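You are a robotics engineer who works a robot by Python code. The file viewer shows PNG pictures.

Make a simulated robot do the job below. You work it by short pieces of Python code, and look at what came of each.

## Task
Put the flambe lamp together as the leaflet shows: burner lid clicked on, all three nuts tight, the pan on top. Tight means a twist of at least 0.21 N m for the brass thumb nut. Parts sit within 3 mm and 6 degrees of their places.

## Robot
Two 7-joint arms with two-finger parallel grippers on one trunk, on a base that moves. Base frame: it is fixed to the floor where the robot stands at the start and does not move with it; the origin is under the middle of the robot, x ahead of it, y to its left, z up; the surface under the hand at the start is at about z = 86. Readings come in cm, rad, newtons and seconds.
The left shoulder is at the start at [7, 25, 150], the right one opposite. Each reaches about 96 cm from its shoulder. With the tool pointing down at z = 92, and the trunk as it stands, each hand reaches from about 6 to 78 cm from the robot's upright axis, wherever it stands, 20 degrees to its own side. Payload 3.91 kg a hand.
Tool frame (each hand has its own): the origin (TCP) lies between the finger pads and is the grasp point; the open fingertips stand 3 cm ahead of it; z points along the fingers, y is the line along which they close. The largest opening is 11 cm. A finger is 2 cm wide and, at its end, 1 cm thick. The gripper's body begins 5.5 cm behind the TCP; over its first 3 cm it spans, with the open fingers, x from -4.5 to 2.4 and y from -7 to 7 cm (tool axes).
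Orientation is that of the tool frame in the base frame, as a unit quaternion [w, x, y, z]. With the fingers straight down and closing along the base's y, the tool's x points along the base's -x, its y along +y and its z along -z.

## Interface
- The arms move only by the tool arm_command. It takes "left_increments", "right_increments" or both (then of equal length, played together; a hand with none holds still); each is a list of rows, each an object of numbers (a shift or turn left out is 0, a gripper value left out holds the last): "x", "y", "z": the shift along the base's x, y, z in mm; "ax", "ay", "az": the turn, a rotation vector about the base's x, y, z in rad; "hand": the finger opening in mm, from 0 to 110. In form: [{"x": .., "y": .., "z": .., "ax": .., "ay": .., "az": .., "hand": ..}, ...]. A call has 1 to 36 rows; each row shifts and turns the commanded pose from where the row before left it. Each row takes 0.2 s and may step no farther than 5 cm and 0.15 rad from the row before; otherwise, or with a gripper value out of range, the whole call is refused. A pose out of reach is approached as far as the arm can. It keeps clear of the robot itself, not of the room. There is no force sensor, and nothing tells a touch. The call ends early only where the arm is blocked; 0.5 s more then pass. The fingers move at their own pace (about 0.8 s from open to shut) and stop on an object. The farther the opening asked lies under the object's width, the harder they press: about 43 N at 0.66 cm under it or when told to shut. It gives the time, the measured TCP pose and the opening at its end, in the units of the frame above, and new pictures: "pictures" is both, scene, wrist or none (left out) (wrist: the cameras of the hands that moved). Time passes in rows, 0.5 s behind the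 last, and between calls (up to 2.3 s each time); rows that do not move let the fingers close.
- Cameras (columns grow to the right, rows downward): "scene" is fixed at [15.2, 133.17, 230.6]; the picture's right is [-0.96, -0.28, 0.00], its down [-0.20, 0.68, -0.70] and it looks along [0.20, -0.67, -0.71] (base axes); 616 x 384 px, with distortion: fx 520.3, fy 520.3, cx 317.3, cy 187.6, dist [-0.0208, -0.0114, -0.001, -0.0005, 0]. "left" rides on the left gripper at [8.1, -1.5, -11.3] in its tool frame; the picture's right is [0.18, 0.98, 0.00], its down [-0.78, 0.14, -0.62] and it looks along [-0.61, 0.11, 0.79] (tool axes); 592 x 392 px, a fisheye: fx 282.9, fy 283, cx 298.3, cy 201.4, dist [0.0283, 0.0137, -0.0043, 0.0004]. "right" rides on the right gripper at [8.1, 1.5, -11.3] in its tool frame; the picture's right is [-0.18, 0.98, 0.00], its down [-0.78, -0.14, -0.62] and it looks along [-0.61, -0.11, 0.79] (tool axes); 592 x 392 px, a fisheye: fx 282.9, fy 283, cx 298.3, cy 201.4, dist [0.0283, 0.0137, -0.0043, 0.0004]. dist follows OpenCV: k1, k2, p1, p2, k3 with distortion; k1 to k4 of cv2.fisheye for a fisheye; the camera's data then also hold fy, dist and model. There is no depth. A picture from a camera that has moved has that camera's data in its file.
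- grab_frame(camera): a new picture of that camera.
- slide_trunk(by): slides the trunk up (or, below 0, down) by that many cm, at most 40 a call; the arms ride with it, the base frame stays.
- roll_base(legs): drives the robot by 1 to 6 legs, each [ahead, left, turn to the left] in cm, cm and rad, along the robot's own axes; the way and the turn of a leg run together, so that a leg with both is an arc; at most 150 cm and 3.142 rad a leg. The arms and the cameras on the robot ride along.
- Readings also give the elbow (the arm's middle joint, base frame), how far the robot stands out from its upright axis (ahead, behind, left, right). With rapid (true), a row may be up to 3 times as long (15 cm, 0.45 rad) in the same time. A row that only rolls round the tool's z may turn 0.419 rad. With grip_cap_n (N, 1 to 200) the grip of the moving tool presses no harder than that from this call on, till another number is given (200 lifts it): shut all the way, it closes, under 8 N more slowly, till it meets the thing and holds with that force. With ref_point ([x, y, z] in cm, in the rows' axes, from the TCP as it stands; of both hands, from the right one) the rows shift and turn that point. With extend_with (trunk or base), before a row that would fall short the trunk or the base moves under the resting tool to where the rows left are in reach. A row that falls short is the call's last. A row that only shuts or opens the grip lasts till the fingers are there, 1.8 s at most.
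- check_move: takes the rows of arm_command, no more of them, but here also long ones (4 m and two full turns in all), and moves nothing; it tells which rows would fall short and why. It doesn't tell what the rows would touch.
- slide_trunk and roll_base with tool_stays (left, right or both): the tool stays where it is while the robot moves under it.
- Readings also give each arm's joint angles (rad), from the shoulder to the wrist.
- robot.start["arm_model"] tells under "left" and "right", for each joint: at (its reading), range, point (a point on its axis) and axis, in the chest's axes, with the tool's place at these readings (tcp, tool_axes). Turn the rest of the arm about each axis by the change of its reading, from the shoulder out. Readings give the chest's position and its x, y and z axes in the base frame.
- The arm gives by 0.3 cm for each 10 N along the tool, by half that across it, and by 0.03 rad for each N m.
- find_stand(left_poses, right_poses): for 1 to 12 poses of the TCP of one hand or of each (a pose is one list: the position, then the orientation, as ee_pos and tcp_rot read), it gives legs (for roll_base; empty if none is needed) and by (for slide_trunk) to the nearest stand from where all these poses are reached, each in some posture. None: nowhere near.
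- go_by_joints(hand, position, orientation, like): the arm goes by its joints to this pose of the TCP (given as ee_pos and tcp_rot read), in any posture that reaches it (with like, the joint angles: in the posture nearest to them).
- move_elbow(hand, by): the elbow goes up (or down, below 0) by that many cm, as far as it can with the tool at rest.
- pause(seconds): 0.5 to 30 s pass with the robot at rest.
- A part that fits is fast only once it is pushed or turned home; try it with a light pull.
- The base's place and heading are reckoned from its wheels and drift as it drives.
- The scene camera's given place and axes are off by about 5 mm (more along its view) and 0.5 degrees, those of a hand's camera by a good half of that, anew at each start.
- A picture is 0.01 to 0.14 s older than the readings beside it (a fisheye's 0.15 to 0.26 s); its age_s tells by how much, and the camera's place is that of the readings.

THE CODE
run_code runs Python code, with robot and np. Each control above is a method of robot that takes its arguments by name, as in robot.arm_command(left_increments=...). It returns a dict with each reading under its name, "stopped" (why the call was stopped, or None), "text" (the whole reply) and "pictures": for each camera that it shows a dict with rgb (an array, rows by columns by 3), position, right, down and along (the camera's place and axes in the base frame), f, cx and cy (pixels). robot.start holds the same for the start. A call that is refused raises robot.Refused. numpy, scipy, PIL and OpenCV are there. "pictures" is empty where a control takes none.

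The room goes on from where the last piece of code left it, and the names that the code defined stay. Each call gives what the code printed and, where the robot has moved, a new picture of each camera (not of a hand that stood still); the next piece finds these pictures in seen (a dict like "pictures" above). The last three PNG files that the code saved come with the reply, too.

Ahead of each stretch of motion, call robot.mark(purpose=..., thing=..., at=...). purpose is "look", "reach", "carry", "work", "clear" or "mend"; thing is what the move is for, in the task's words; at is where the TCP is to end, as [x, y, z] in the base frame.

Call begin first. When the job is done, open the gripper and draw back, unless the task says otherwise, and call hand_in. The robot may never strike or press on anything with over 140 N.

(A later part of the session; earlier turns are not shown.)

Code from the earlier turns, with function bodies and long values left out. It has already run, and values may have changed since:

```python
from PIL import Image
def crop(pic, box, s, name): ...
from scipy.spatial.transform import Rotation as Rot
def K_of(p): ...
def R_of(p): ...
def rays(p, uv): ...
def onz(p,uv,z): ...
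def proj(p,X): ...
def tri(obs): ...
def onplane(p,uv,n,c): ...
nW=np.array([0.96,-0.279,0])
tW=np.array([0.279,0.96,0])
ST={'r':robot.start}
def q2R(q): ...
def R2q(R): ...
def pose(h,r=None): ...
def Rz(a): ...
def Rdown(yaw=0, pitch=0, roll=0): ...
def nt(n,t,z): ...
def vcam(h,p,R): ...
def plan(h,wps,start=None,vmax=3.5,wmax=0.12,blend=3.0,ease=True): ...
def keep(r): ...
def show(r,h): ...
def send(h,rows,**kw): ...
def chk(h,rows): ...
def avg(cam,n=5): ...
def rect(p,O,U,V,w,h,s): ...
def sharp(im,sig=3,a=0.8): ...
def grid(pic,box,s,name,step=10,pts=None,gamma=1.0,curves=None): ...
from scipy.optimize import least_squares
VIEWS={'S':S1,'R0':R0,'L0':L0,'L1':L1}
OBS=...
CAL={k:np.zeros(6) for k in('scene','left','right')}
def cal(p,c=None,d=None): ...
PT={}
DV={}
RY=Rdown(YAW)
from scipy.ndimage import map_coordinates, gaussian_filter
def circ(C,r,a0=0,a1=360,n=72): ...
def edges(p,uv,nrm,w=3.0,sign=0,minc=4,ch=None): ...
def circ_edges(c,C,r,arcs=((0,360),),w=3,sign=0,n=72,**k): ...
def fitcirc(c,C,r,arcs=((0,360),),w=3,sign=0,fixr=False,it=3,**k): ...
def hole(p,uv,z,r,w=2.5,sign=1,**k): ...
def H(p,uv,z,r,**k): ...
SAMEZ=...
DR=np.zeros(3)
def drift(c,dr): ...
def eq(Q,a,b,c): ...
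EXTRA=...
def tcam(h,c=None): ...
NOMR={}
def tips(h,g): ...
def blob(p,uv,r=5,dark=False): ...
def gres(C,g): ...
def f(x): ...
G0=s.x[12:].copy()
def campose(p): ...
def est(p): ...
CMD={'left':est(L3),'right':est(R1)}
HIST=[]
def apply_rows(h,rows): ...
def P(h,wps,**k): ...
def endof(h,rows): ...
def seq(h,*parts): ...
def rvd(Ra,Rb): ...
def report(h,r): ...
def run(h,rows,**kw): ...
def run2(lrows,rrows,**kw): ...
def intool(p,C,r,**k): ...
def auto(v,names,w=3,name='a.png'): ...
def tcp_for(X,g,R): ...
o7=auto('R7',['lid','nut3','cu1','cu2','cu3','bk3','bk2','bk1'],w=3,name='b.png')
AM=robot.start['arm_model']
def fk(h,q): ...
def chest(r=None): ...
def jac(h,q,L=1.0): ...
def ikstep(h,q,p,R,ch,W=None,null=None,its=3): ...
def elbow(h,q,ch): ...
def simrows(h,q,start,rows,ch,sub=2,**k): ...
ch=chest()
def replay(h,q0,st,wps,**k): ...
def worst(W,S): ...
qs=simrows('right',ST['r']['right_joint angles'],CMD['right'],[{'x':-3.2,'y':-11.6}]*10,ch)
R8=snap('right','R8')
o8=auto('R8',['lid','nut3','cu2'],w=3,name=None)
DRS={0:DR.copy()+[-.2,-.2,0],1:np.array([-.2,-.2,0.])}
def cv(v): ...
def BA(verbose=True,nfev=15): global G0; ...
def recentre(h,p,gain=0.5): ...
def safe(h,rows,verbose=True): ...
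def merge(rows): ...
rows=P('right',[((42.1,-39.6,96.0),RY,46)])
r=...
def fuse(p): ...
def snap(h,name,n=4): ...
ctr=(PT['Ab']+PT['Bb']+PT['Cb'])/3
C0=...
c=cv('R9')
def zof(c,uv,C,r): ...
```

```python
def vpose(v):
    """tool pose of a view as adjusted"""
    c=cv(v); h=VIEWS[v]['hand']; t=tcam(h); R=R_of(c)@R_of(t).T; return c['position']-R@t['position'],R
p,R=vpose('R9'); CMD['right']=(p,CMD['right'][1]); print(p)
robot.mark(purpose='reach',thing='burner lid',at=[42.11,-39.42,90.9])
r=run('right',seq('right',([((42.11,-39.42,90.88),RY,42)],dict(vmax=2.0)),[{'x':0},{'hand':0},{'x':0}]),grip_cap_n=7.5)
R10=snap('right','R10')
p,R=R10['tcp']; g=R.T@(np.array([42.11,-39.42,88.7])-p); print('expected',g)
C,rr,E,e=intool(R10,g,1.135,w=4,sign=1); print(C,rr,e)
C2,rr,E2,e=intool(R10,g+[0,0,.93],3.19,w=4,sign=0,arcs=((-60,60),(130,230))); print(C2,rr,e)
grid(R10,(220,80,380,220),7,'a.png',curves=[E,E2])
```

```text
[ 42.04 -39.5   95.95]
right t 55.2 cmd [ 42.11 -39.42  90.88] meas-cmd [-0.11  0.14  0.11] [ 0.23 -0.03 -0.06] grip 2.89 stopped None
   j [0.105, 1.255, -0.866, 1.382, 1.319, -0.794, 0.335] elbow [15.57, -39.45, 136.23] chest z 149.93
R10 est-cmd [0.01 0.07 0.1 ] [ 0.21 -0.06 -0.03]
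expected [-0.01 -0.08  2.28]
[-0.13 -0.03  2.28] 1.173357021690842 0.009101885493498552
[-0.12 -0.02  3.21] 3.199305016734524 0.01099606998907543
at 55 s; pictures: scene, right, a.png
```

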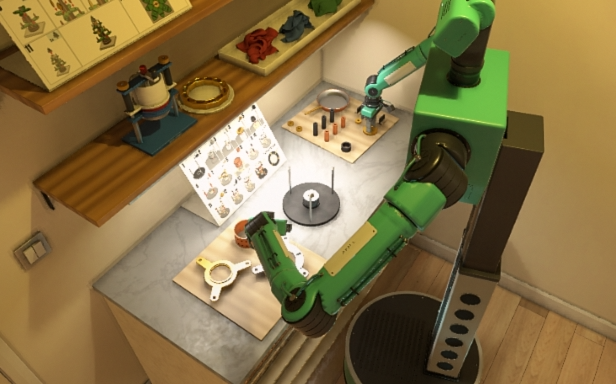

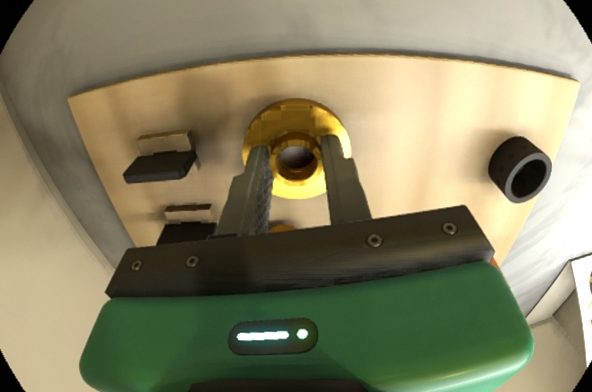

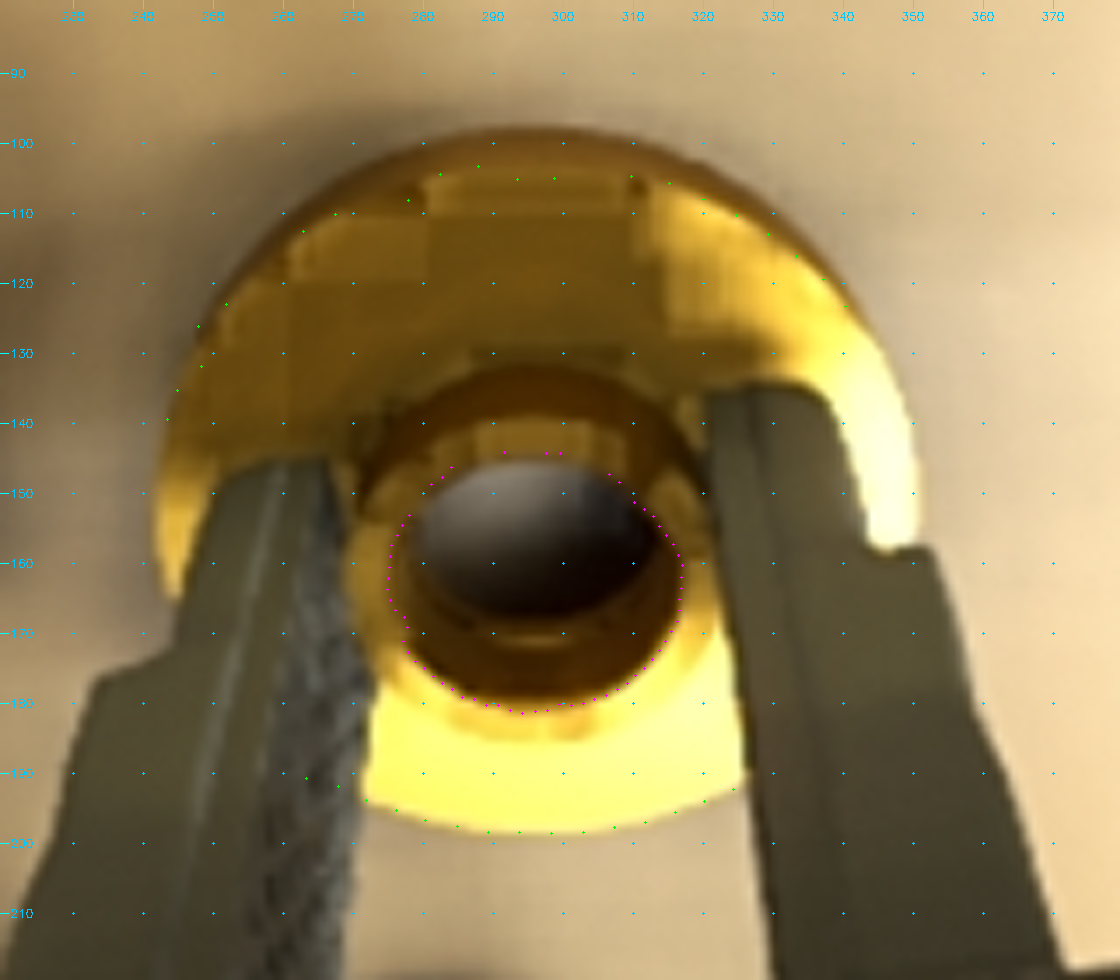

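```python
p0=CMD['right'][0]
rows=P('right',[(p0+[0,0,7],RY),((48,-12,108),RY),((55.6,6,108),RY),((56.2,7.4,105),RY)],blend=4)
if safe('right',rows):
    robot.mark(purpose='carry',thing='burner lid',at=[54.5,7.85,94.4])
    r=run('right',rows,grip_cap_n=12)
    R11=snap('right','R11')
    C,rr,E0,e=intool(R11,(-0.13,-0.03,2.28),1.15,w=3,sign=1); print(C,rr,e)
    OBS['R11']=auto('R11',['At','Ct','th3'],w=3,name=None)
    c=cal(R11)
    C,rr,E,e=fitcirc(c,(54.5,7.85,90.9),2.84,arcs=((80,250),),w=4,sign=0); print('tank',C,rr,e)
    grid(R11,(220,30,380,200),6,'a.png',curves=[E0,E,proj(c,circ((C[0],C[1],93.1),.96))])
```

```text
rows 19 elbow t min -35.4 z 122..142 forearm axis to shelf 12.2 limit margin [1.25 0.96 1.57 0.46 1.52 0.3  1.78] every row is in reach
right t 60.0 cmd [ 56.2   7.4 105. ] meas-cmd [ 0.08 -0.07 -0.05] [ 0.23 -0.03  0.05] grip 2.89 stopped None
   j [0.599, 0.569, -0.997, 1.805, 0.801, -1.662, 1.216] elbow [32.88, -21.95, 121.97] chest z 150.02
R11 est-cmd [ 0.06 -0.03 -0.11] [ 0.27  0.04 -0.03]
[-0.13 -0.04  2.28] 1.1590360597139557 0.008717557215779048
At ok [422.53  27.04] shift [ 0.08 -0.26] r 0.294 e 0.003 63
Ct BAD [135.47  86.77] shift [ 0.1  -0.28] r 0.287 e 0.003 50
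th3 ok [487.56  38.61] shift [ 0.07 -0.21] r 0.520 e 0.009 72
tank [54.66  7.52 90.9 ] 2.837806127204744 0.007961322041720287
at 60 s; pictures: scene, right, a.png
```

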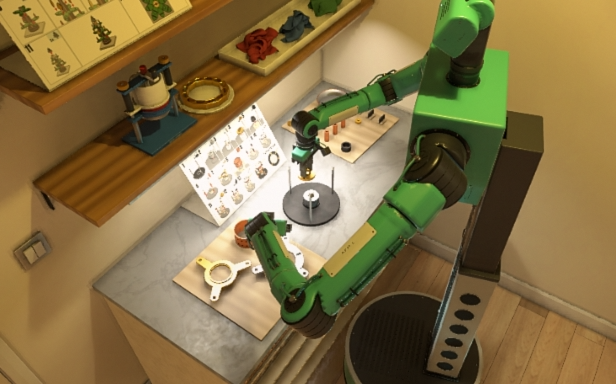

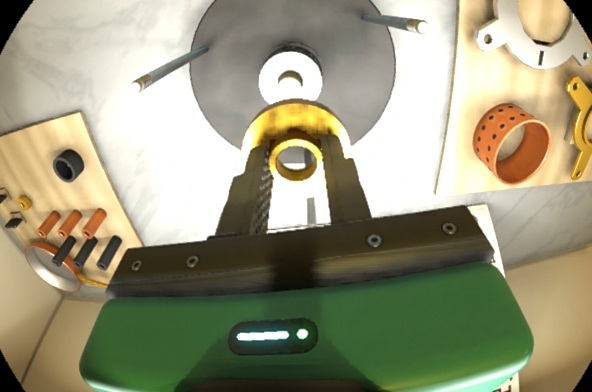

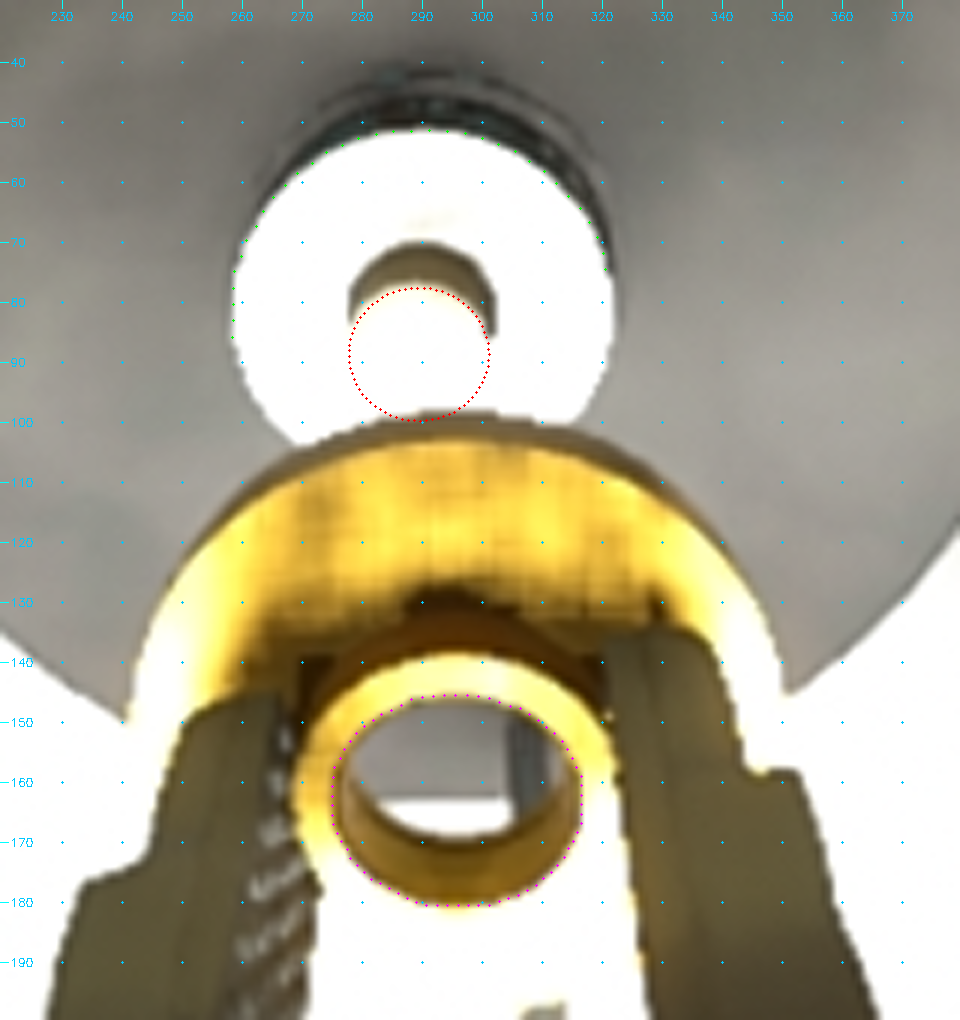

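```python
OBS['R11']['Ct']=(135.47,86.77)
Q=BA(); ctr=(PT['Ab']+PT['Bb']+PT['Cb'])/3; print(ctr,PT['At'],PT['Bt'],PT['Ct'])
LAMP=dict(c=ctr[:2].copy(),a=np.degrees(np.arctan2(*(PT['Bb']-ctr)[1::-1])),R=np.linalg.norm(PT['Ab']-PT['Bb'])/3**.5,zb=87.2,zt=101.38); print(LAMP)
def rodxy(k,c=None,a=None):
    c=LAMP['c'] if c is None else c; a=LAMP['a'] if a is None else a
    t=np.radians(a+{'B':0,'A':120,'C':240}[k]); return np.array(c[:2])+LAMP['R']*np.array([np.cos(t),np.sin(t)])
def hidden(p,uv):
    """pixels behind the hand's own body or fingers"""
    t=tcam(p['hand']); d=rays(t,uv); o=t['position']; g=p['grip']/2; m=np.zeros(len(d),bool)
    for lo,hi in [((-4.5,-7.6,-12),(2.6,7.6,-5.3)),((-1.15,g-.1,-6),(1.15,g+1.9,3.15)),((-1.15,-g-1.9,-6),(1.15,-g+.1,3.15))]:
        a=(np.array(lo)-o)/d; b=(np.array(hi)-o)/d; m|=(np.minimum(a,b).max(1)<np.maximum(a,b).min(1))&(np.maximum(a,b).min(1)>0)
    return m|(np.hypot(uv[:,0]-p['cx'],uv[:,1]-p['cy'])>305)
def cyl_edges(c,xy,r,zs,w=2.5,**k):
    o=np.array(c['position']); v=np.array(xy)-o[:2]; L=np.linalg.norm(v); v/=L; n=np.array([-v[1],v[0]]); E=[]
    for s in(1,-1):
        q=np.array(xy)+r*(s*n*np.sqrt(1-(r/L)**2)-v*r/L); X=np.c_[np.tile(q,(len(zs),1)),zs]
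        uv=proj(c,X); t=proj(c,X+[0,0,.05])-uv; nr=np.c_[t[:,1],-t[:,0]]; nr/=np.linalg.norm(nr,axis=1)[:,None]
        ok=~hidden(c,uv) if 'hand' in c else np.ones(len(uv),bool)
        E.append(edges(c,uv[ok],nr[ok],w,0,**k) if ok.any() else np.zeros((0,2)))
    return E
def raydist(c,uv,xy):
    d=rays(c,uv)[:,:2]; d/=np.linalg.norm(d,axis=1)[:,None]; v=np.array(xy)-np.array(c['position'])[:2]
    return d[:,1]*v[0]-d[:,0]*v[1]
RROD=0.36
def locate(p,rods='AC',zr=(88,99.3),arcs=((30,300),),tops='',name=None,fixz=False):
    """where the lamp is as seen from this view: centre, turn, and height offset"""
    c=cal(p); x=np.r_[LAMP['c'],0,LAMP['a'],RROD,10.72]
    for it in range(3):
        w=[4,2,1.5][it]
        RE={k:cyl_edges(c,rodxy(k,x[:2],x[3]),x[4],np.linspace(*zr,30),w,minc=6) for k in rods}
        D=circ_edges(c,np.r_[x[:2],LAMP['zb']+x[2]],x[5],arcs,w,1,n=240,minc=15) if arcs else np.zeros((0,2))
        if len(D): D=D[~hidden(p,D)]
        T={}
        for k in tops:
            C,rr,E,e=fitcirc(c,np.r_[rodxy(k,x[:2],x[3]),LAMP['zt']+x[2]],.305,w=w+1,sign=-1)
            if abs(rr-.305)<.04 and e<.015: T[k]=proj(c,C)[0]
        def f(y):
            out=[]
            for k,(Ea,Eb) in RE.items():
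                for E,s in((Ea,1),(Eb,-1)):
                    if len(E): out.append((raydist(c,E,rodxy(k,y[:2],y[3]))-s*y[4])/0.03)
            if len(D): out.append((np.linalg.norm(onz(c,D,LAMP['zb']+y[2]).reshape(-1,3)[:,:2]-y[:2],axis=1)-y[5])/0.04)
            for k,u in T.items(): out.append((proj(c,np.r_[rodxy(k,y[:2],y[3]),LAMP['zt']+y[2]])[0]-u)/0.25)
            out.append([y[2]/(0.003 if fixz else 0.06),(y[3]-LAMP['a'])/0.3,(y[4]-RROD)/.02,(y[5]-10.72)/.01])
            return np.concatenate(out)
        s=least_squares(f,x,loss='cauchy',f_scale=1.0); x=s.x
    print('lamp at',x[:2],'dz %.2f turn %.2f rod r %.3f disc r %.2f'%tuple(x[2:]),'med',np.median(np.abs(s.fun)).round(2),len(s.fun),list(T))
    if name: grid(p,(0,0,592,260),2.6,name,step=20,curves=[D]+[np.concatenate(e) for e in RE.values()],pts=list(T.values()) or None)
    return x
for v in('R5','R6','R11'): x=locate(VIEWS[v],tops='AC')
tkoff=np.array([54.66,7.52])-x[:2]; print('tank off centre',tkoff)
GL=np.array([-0.125,-0.03,4.35])
p,R=R11['tcp']; CMD['right']=(p,R)
tg=tcp_for(np.r_[54.66,7.52,91.3],GL,RY); print(tg)
r=run('right',P('right',[(tg+[0,0,3.5],RY),(tg,RY)],vmax=2,blend=1.5))
R12=snap('right','R12')
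C,rr,E0,e=intool(R12,(-0.13,-0.03,2.28),1.15,w=3,sign=0); print(C,rr,e)
x=locate(R12,tops='AC',name='a.png'); p,R=R12['tcp']; print('lid bottom',p+R@GL,'tank',x[:2]+tkoff)
grid(R12,(220,70,380,210),6,'b.png')
```

```text
scene [ 0.13 -0.58 -0.36] [-0.73 -0.1   0.41]
left [0.11 0.07 0.03] [-0.23 -0.19 -0.18]
right [0.08 0.24 0.2 ] [-0.31  0.07  0.02]
drift {0: ([-0.14, -0.15], -0.19), 1: ([-0.13, -0.06], -0.08)}
S {'lFR': [0.1, -1.2]}
L8 {'Ab': [0.5, 0.9]} [ 0.01 -0.05 -0.07] [-0.03 -0.02  0.02]
L11 {'cu1': [0.2, -1.4], 'bk1': [-0.8, 1.1]} [-0.03 -0.01 -0.02] [-0.02 -0.06 -0.02]
R8 {} [-0.01  0.01 -0.02] [ 0.02  0.01 -0.02]
R9 {} [ 0.05 -0.12  0.07] [-0.07 -0.03 -0.04]
R11 {} [-0.03  0.12 -0.02] [ 0.03  0.01 -0.05]
[54.61  7.73 87.28] [ 52.18  16.57 101.39] [ 63.48   5.42 101.35] [ 48.18   1.21 101.37]
{'c': array([54.61,  7.73]), 'a': np.float64(-14.618025226277378), 'R': np.float64(9.163810291502951), 'zb': 87.2, 'zt': 101.38}
lamp at [54.67  7.91] dz 0.00 turn -14.50 rod r 0.384 disc r 10.69 med 0.21 248 ['A', 'C']
lamp at [54.72  7.91] dz -0.04 turn -14.43 rod r 0.387 disc r 10.68 med 0.22 246 ['A', 'C']
lamp at [54.67  7.62] dz 0.02 turn -14.60 rod r 0.385 disc r 10.71 med 0.32 232 ['A', 'C']
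tank off centre [-0.01 -0.1 ]
[54.55  7.58 95.65]
right t 61.9 cmd [54.55  7.58 95.65] meas-cmd [-0.1   0.1   0.11] [-0.23  0.03 -0.06] grip 2.89 stopped None
   j [0.499, 0.532, -1.052, 1.66, 0.688, -1.491, 1.178] elbow [30.78, -20.67, 119.4] chest z 150.02
R12 est-cmd [-0.07  0.05  0.04] [-0.23 -0.01 -0.06]
[-0.13 -0.03  2.28] 1.153226618548209 0.009315470022337347
lamp at [54.59  7.81] dz 0.12 turn -14.63 rod r 0.387 disc r 10.69 med 0.25 244 ['A', 'C']
lid bottom [54.59  7.56 91.34] tank [54.59  7.7 ]
at 62 s; pictures: scene, right, a.png, b.png
```

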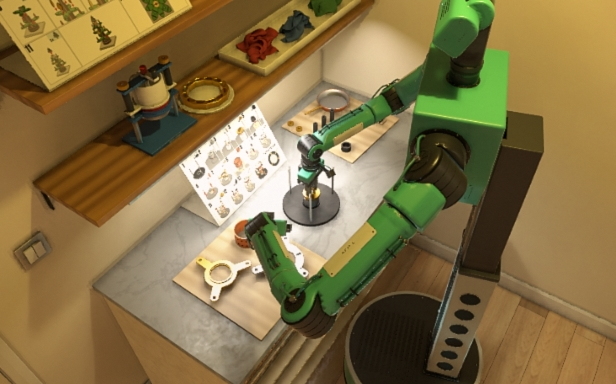

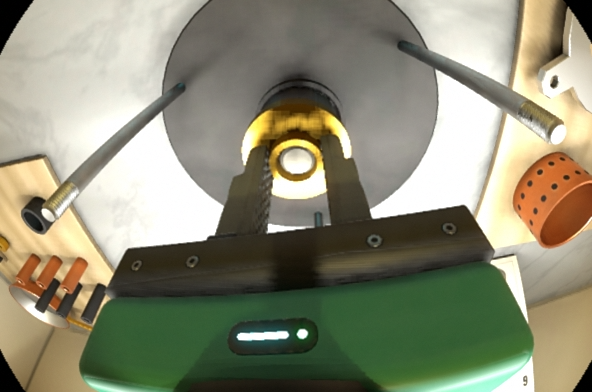

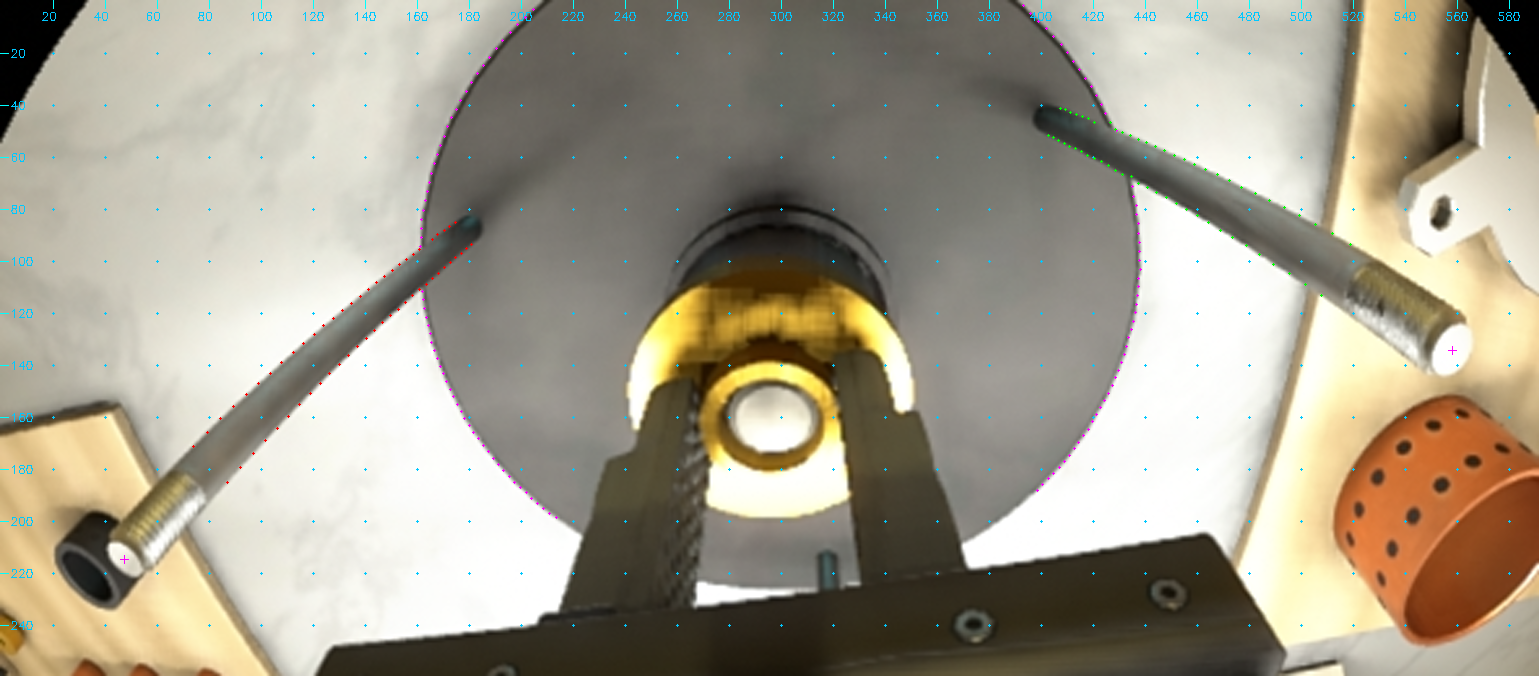

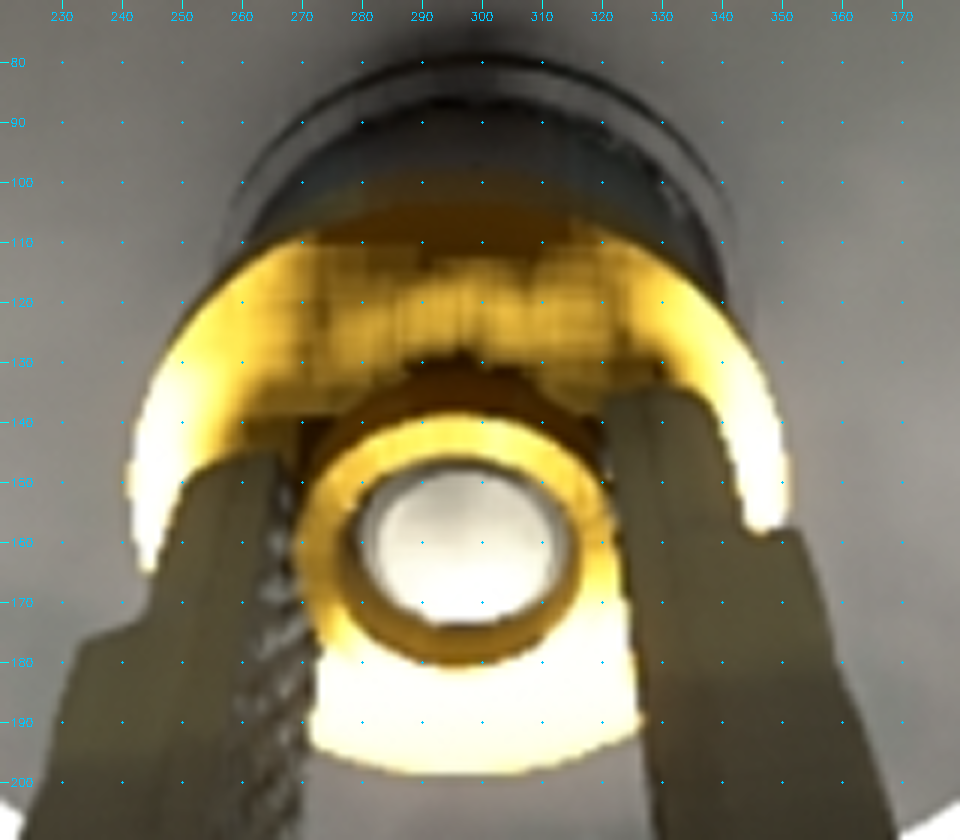

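```python
RROD=0.385; LAMP['c']=np.array([54.62,7.74])
LS0=avg('left',6)
robot.mark(purpose='work',thing='burner lid',at=[54.55,7.7,94.2])
p0=CMD['right'][0]+[0,0.12,0]
r=run('right',P('right',[(p0+[0,0,-0.1],RY),(np.r_[p0[:2],93.9],RY)],vmax=0.4,blend=0))
R13=snap('right','R13')
def lidstate(v):
    C,rr,E0,e=intool(v,(-0.13,-0.03,2.2),1.15,w=5,sign=0); C2,r2,E2,e2=intool(v,(-0.13,-0.03,3.1),3.19,w=5,sign=0,arcs=((-75,75),(160,200)))
    print('lid in hand: hole',C,round(rr,3),'disc',C2,round(r2,3))
    x=locate(v,tops='AC'); print('tcp z over lamp frame',v['tcp'][0][2]-x[2]); return x
lidstate(R12); lidstate(R13)
LS1=avg('left',6)
Image.fromarray(np.concatenate([grid(q,(195,90,265,155),11,None,gamma=.8) for q in(LS0,LS1)],1)).save('a.png')
grid(R13,(220,70,380,210),6,'b.png')
```

```text
right t 63.3 cmd [54.55  7.7  93.9 ] meas-cmd [0.02 0.04 0.56] [-0.26 -0.2  -0.06] grip 2.88 stopped None
   j [0.49, 0.52, -1.056, 1.627, 0.674, -1.463, 1.169] elbow [30.4, -20.29, 119.09] chest z 149.94
R13 est-cmd [0.   0.08 0.56] [-0.27 -0.22 -0.1 ]
lid in hand: hole [-0.09 -0.02  2.2 ] 1.146 disc [-0.05 -0.01  3.1 ] 3.18
lamp at [54.59  7.81] dz 0.12 turn -14.63 rod r 0.387 disc r 10.69 med 0.25 244 ['A', 'C']
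tcp z over lamp frame 95.57050458862577
lid in hand: hole [-0.09 -0.02  2.2 ] 1.155 disc [-0.06 -0.02  3.1 ] 3.182
lamp at [54.57  7.81] dz 0.08 turn -14.61 rod r 0.389 disc r 10.67 med 0.3 245 ['A', 'C']
tcp z over lamp frame 94.37893730768596
at 63 s; pictures: scene, right, a.png, b.png
```

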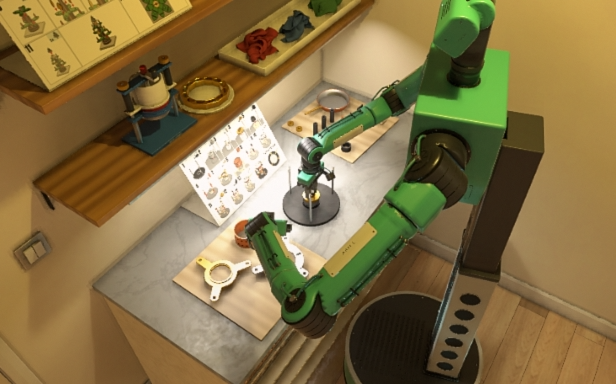

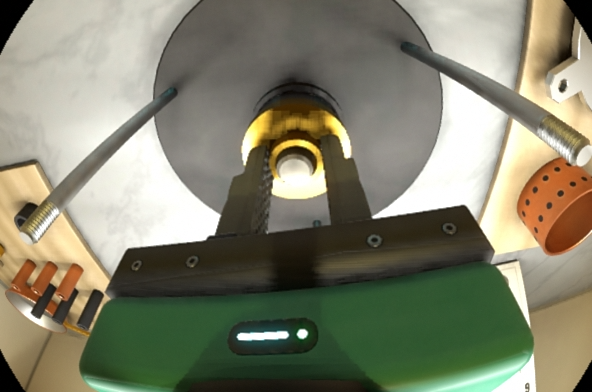

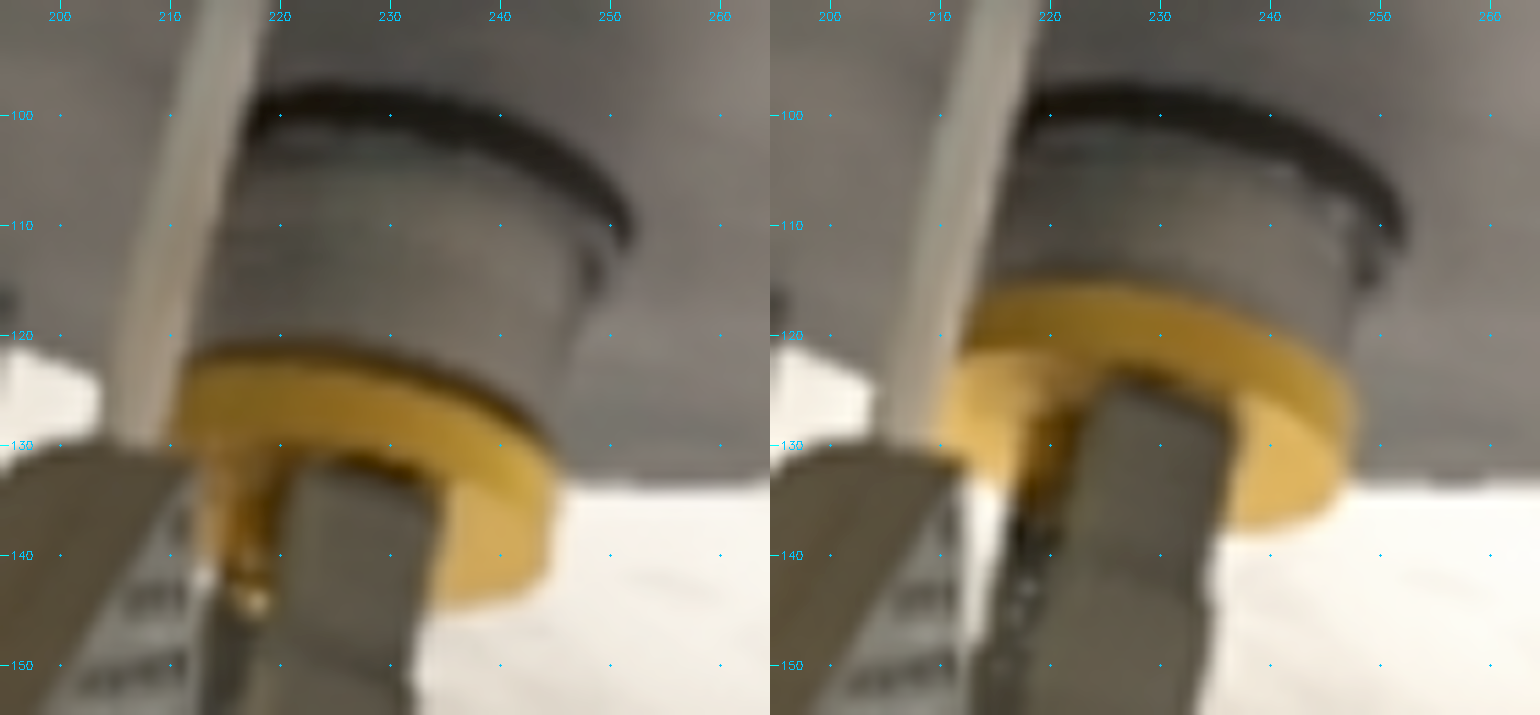

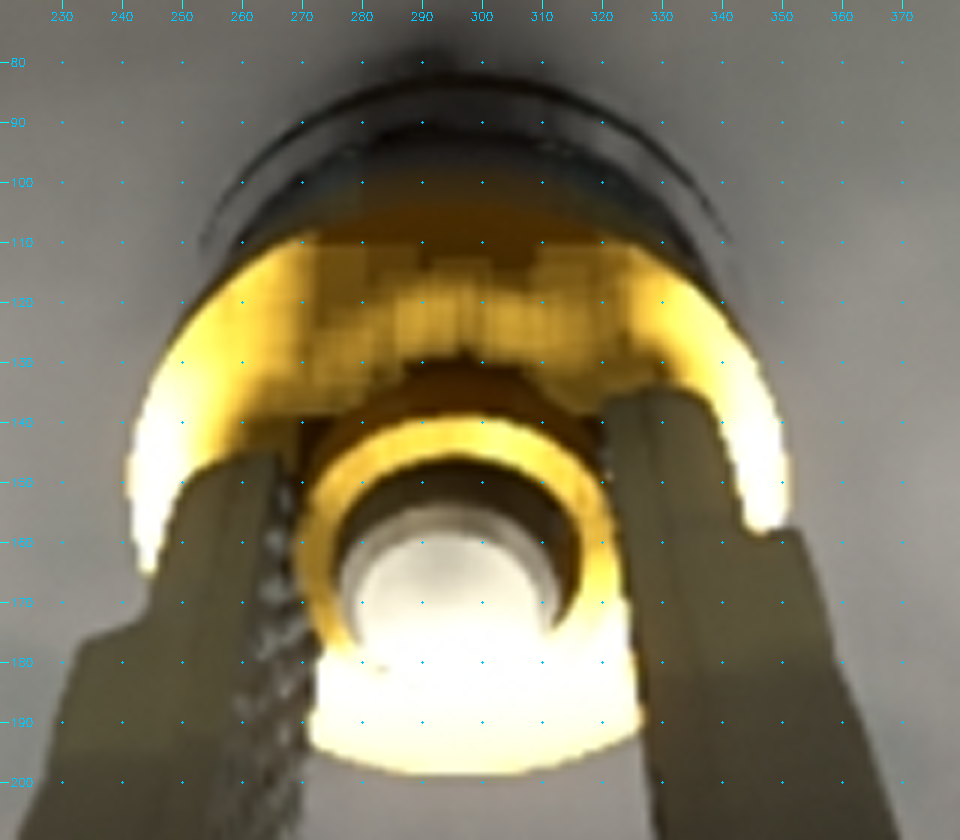

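```python
p0=CMD['right'][0]
r=run('right',P('right',[(np.r_[p0[:2],93.05],RY)],vmax=0.4))
R14=snap('right','R14'); lidstate(R14)
LS2=avg('left',6)
Image.fromarray(np.concatenate([grid(q,(195,90,265,155),11,None,gamma=.8) for q in(LS1,LS2)],1)).save('a.png')
def vprof(p,uv,n=14,d=(0.12,-1)):
    d=np.array(d)/np.linalg.norm(d); s=np.arange(-n,n+.1,.25); im=p['rgb'].astype(float)
    f=np.mean([map_coordinates(im[...,0]-im[...,2],[uv[1]+s*d[1],uv[0]+k+s*d[0]],order=3) for k in(-2,-1,0,1,2)],0); g=np.gradient(f); j=np.argmin(g); return s[j]
print([vprof(q,(226,118)) for q in(LS0,LS1,LS2)])
```

```text
right t 64.2 cmd [54.55  7.7  93.05] meas-cmd [ 0.01 -0.03  1.34] [-0.14 -0.21 -0.06] grip 2.88 stopped None
   j [0.503, 0.522, -1.07, 1.614, 0.686, -1.454, 1.169] elbow [30.82, -20.2, 119.36] chest z 150.05
R14 est-cmd [ 0.01 -0.02  1.33] [-0.19 -0.12 -0.08]
lid in hand: hole [-0.11 -0.03  2.2 ] 1.164 disc [-0.06 -0.02  3.1 ] 3.181
lamp at [54.57  7.74] dz 0.05 turn -14.57 rod r 0.388 disc r 10.70 med 0.16 242 ['A']
tcp z over lamp frame 94.33273718585724
[np.float64(-5.25), np.float64(2.5), np.float64(2.75)]
at 64 s; pictures: scene, a.png
```

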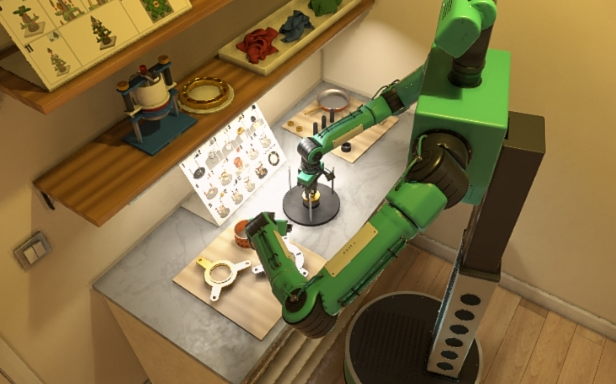

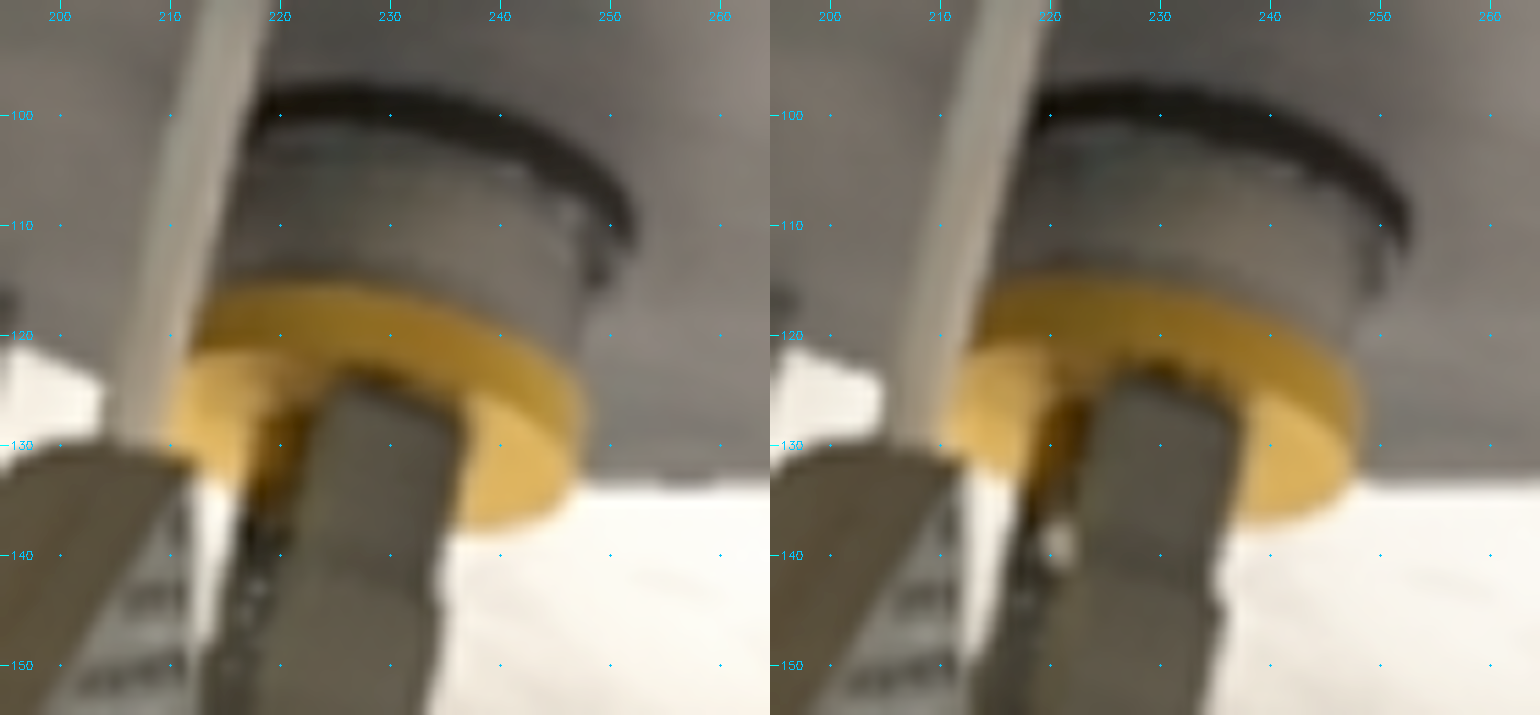

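```python
r=run('right',P('right',[(np.r_[p0[:2],94.85],RY)],vmax=0.6))
R15=snap('right','R15'); lidstate(R15)
LS3=avg('left',6)
Image.fromarray(np.concatenate([grid(q,(195,90,265,155),11,None,gamma=.8) for q in(LS2,LS3)],1)).save('a.png')
Image.fromarray(np.concatenate([grid(q,(240,70,350,210),7,None,gamma=.9) for q in(R14,R15)],1)).save('b.png')
print([vprof(q,(226,118)) for q in(LS2,LS3)])
```

```text
right t 65.7 cmd [54.55  7.7  94.85] meas-cmd [-0.03  0.12  0.02] [-0.24 -0.08 -0.17] grip 2.87 stopped None
   j [0.503, 0.529, -1.066, 1.641, 0.686, -1.471, 1.18] elbow [30.82, -20.37, 119.61] chest z 149.97
R15 est-cmd [0.02 0.08 0.03] [-0.26 -0.03 -0.1 ]
lid in hand: hole [-0.1  -0.03  2.2 ] 1.164 disc [-0.06 -0.02  3.1 ] 3.181
lamp at [54.6   7.79] dz 0.09 turn -14.64 rod r 0.388 disc r 10.69 med 0.2 246 ['A', 'C']
tcp z over lamp frame 94.79574920581675
[np.float64(2.75), np.float64(-0.25)]
at 66 s; pictures: scene, right, a.png, b.png
```

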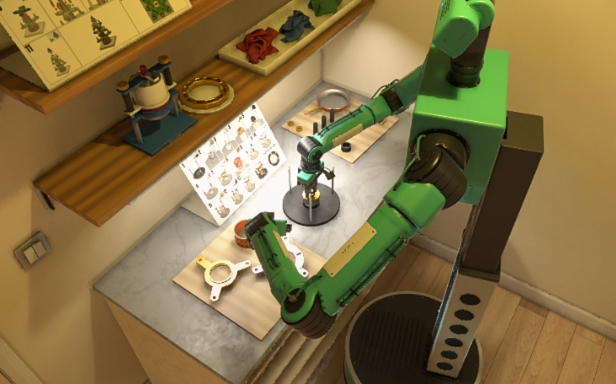

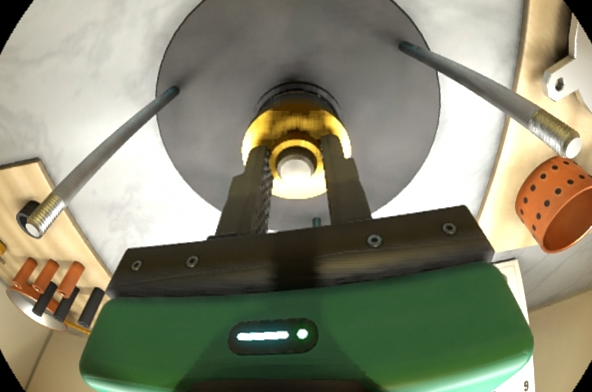

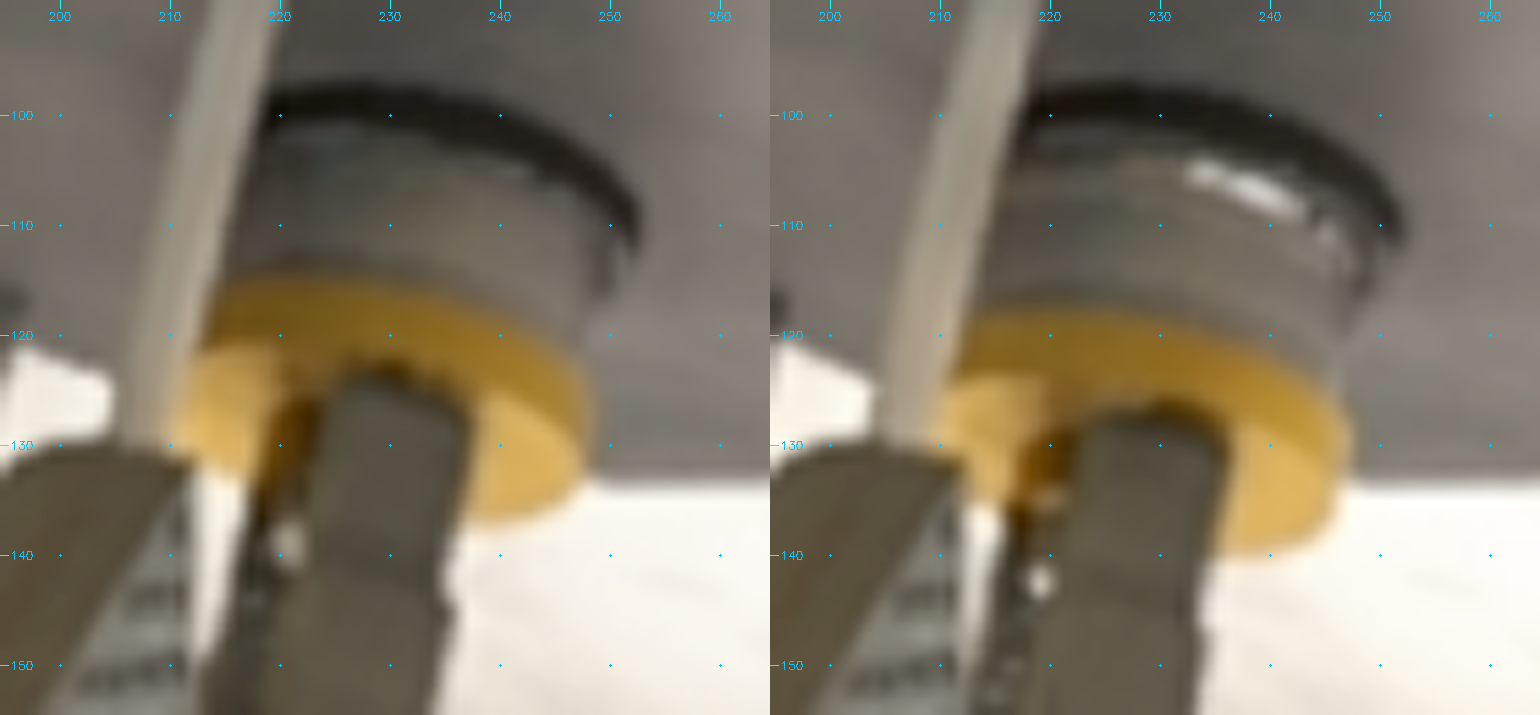

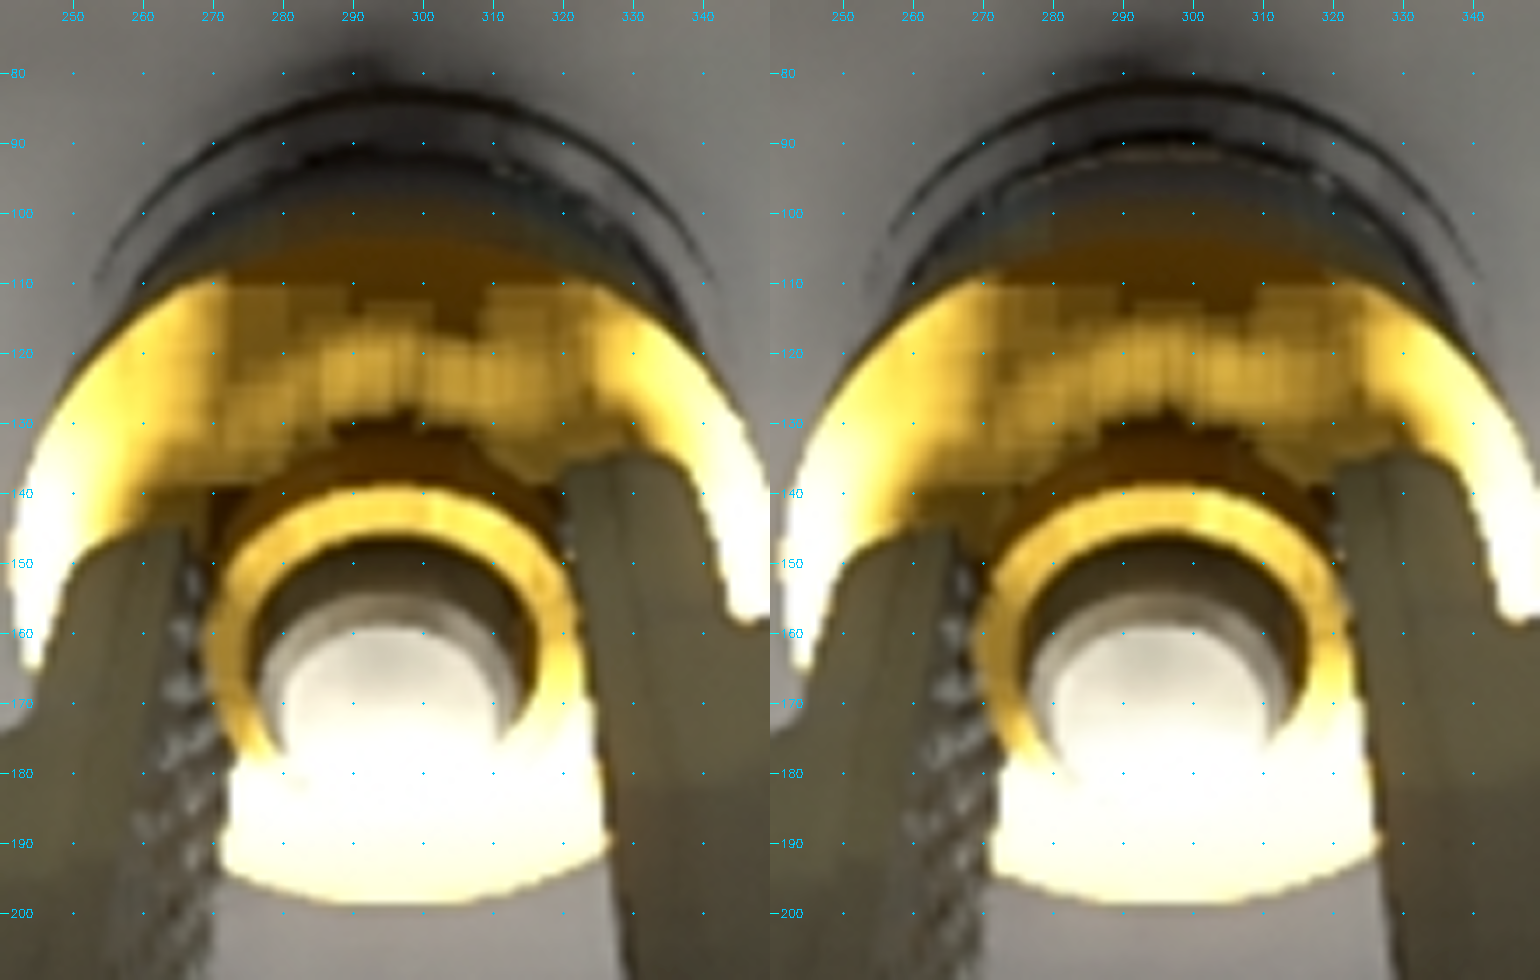

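```python
p0=CMD['right'][0]
r=run('right',P('right',[((p0[0]-.07,p0[1]+.05,94.28),RY)],vmax=0.4))
R16=snap('right','R16',2); x=lidstate(R16); p,R=R16['tcp']; bo=(p+R@np.array([-.125,-.03,3.2]))[:2]-x[:2]; print('burner off centre',bo)
p0=CMD['right'][0]; col=PT['collar']; print(col)
rows=seq('right',[{'hand':46}],([(np.r_[p0[:2],107],RY),((51,-10,107.5),RY,58),((col[0],col[1],97),RY)],dict(blend=4)))
if safe('right',rows):
    robot.mark(purpose='reach',thing='black collar',at=[col[0],col[1],90.6])
    r=run('right',rows)
    R17=snap('right','R17')
    c=cal(R17); C,rr,E,e=fitcirc(c,col,2.1,w=3,sign=0); print(C,rr,e); C2,r2,E2,e=fitcirc(c,C,1.62,w=2,sign=0); print(C2,r2,e)
    grid(R17,(240,70,360,180),9,'a.png',curves=[E,E2],gamma=.6)
    grid(avg('left'),(195,90,265,155),11,'b.png',gamma=.8)
```

```text
right t 66.5 cmd [54.48  7.75 94.28] meas-cmd [ 0.01 -0.07  0.12] [-0.24 -0.08 -0.17] grip 2.91 stopped None
   j [0.497, 0.525, -1.068, 1.628, 0.681, -1.459, 1.176] elbow [30.56, -20.5, 119.3] chest z 149.98
R16 est-cmd [ 0.01 -0.02  0.15] [-0.23 -0.01 -0.11]
lid in hand: hole [-0.09 -0.03  2.2 ] 1.159 disc [-0.06 -0.02  3.1 ] 3.185
lamp at [54.58  7.71] dz -0.03 turn -14.48 rod r 0.387 disc r 10.72 med 0.19 246 ['A', 'C']
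tcp z over lamp frame 94.46160044830592
burner off centre [ 0.02 -0.05]
[ 49.31 -25.2   89.1 ]
rows 17 elbow t min -31.1 z 119..134 forearm axis to shelf 12.4 limit margin [1.41 0.93 1.5  0.52 1.8  0.31 1.76] every row is in reach
right t 71.1 cmd [ 49.31 -25.2   97.  ] meas-cmd [-0.19 -0.07  0.17] [-0.26 -0.2  -0.17] grip 5.78 stopped None
   j [0.257, 1.162, -0.834, 1.684, 1.056, -1.112, 0.724] elbow [18.56, -38.06, 133.53] chest z 149.74
R17 est-cmd [-0.19  0.03  0.1 ] [-0.2  -0.2  -0.15]
[ 49.25 -25.06  89.1 ] 2.103877786233064 0.006854832121024224
[ 49.27 -25.07  89.1 ] 1.6050631571843383 0.011409487912126925
at 71 s; pictures: scene, right, a.png, b.png
```

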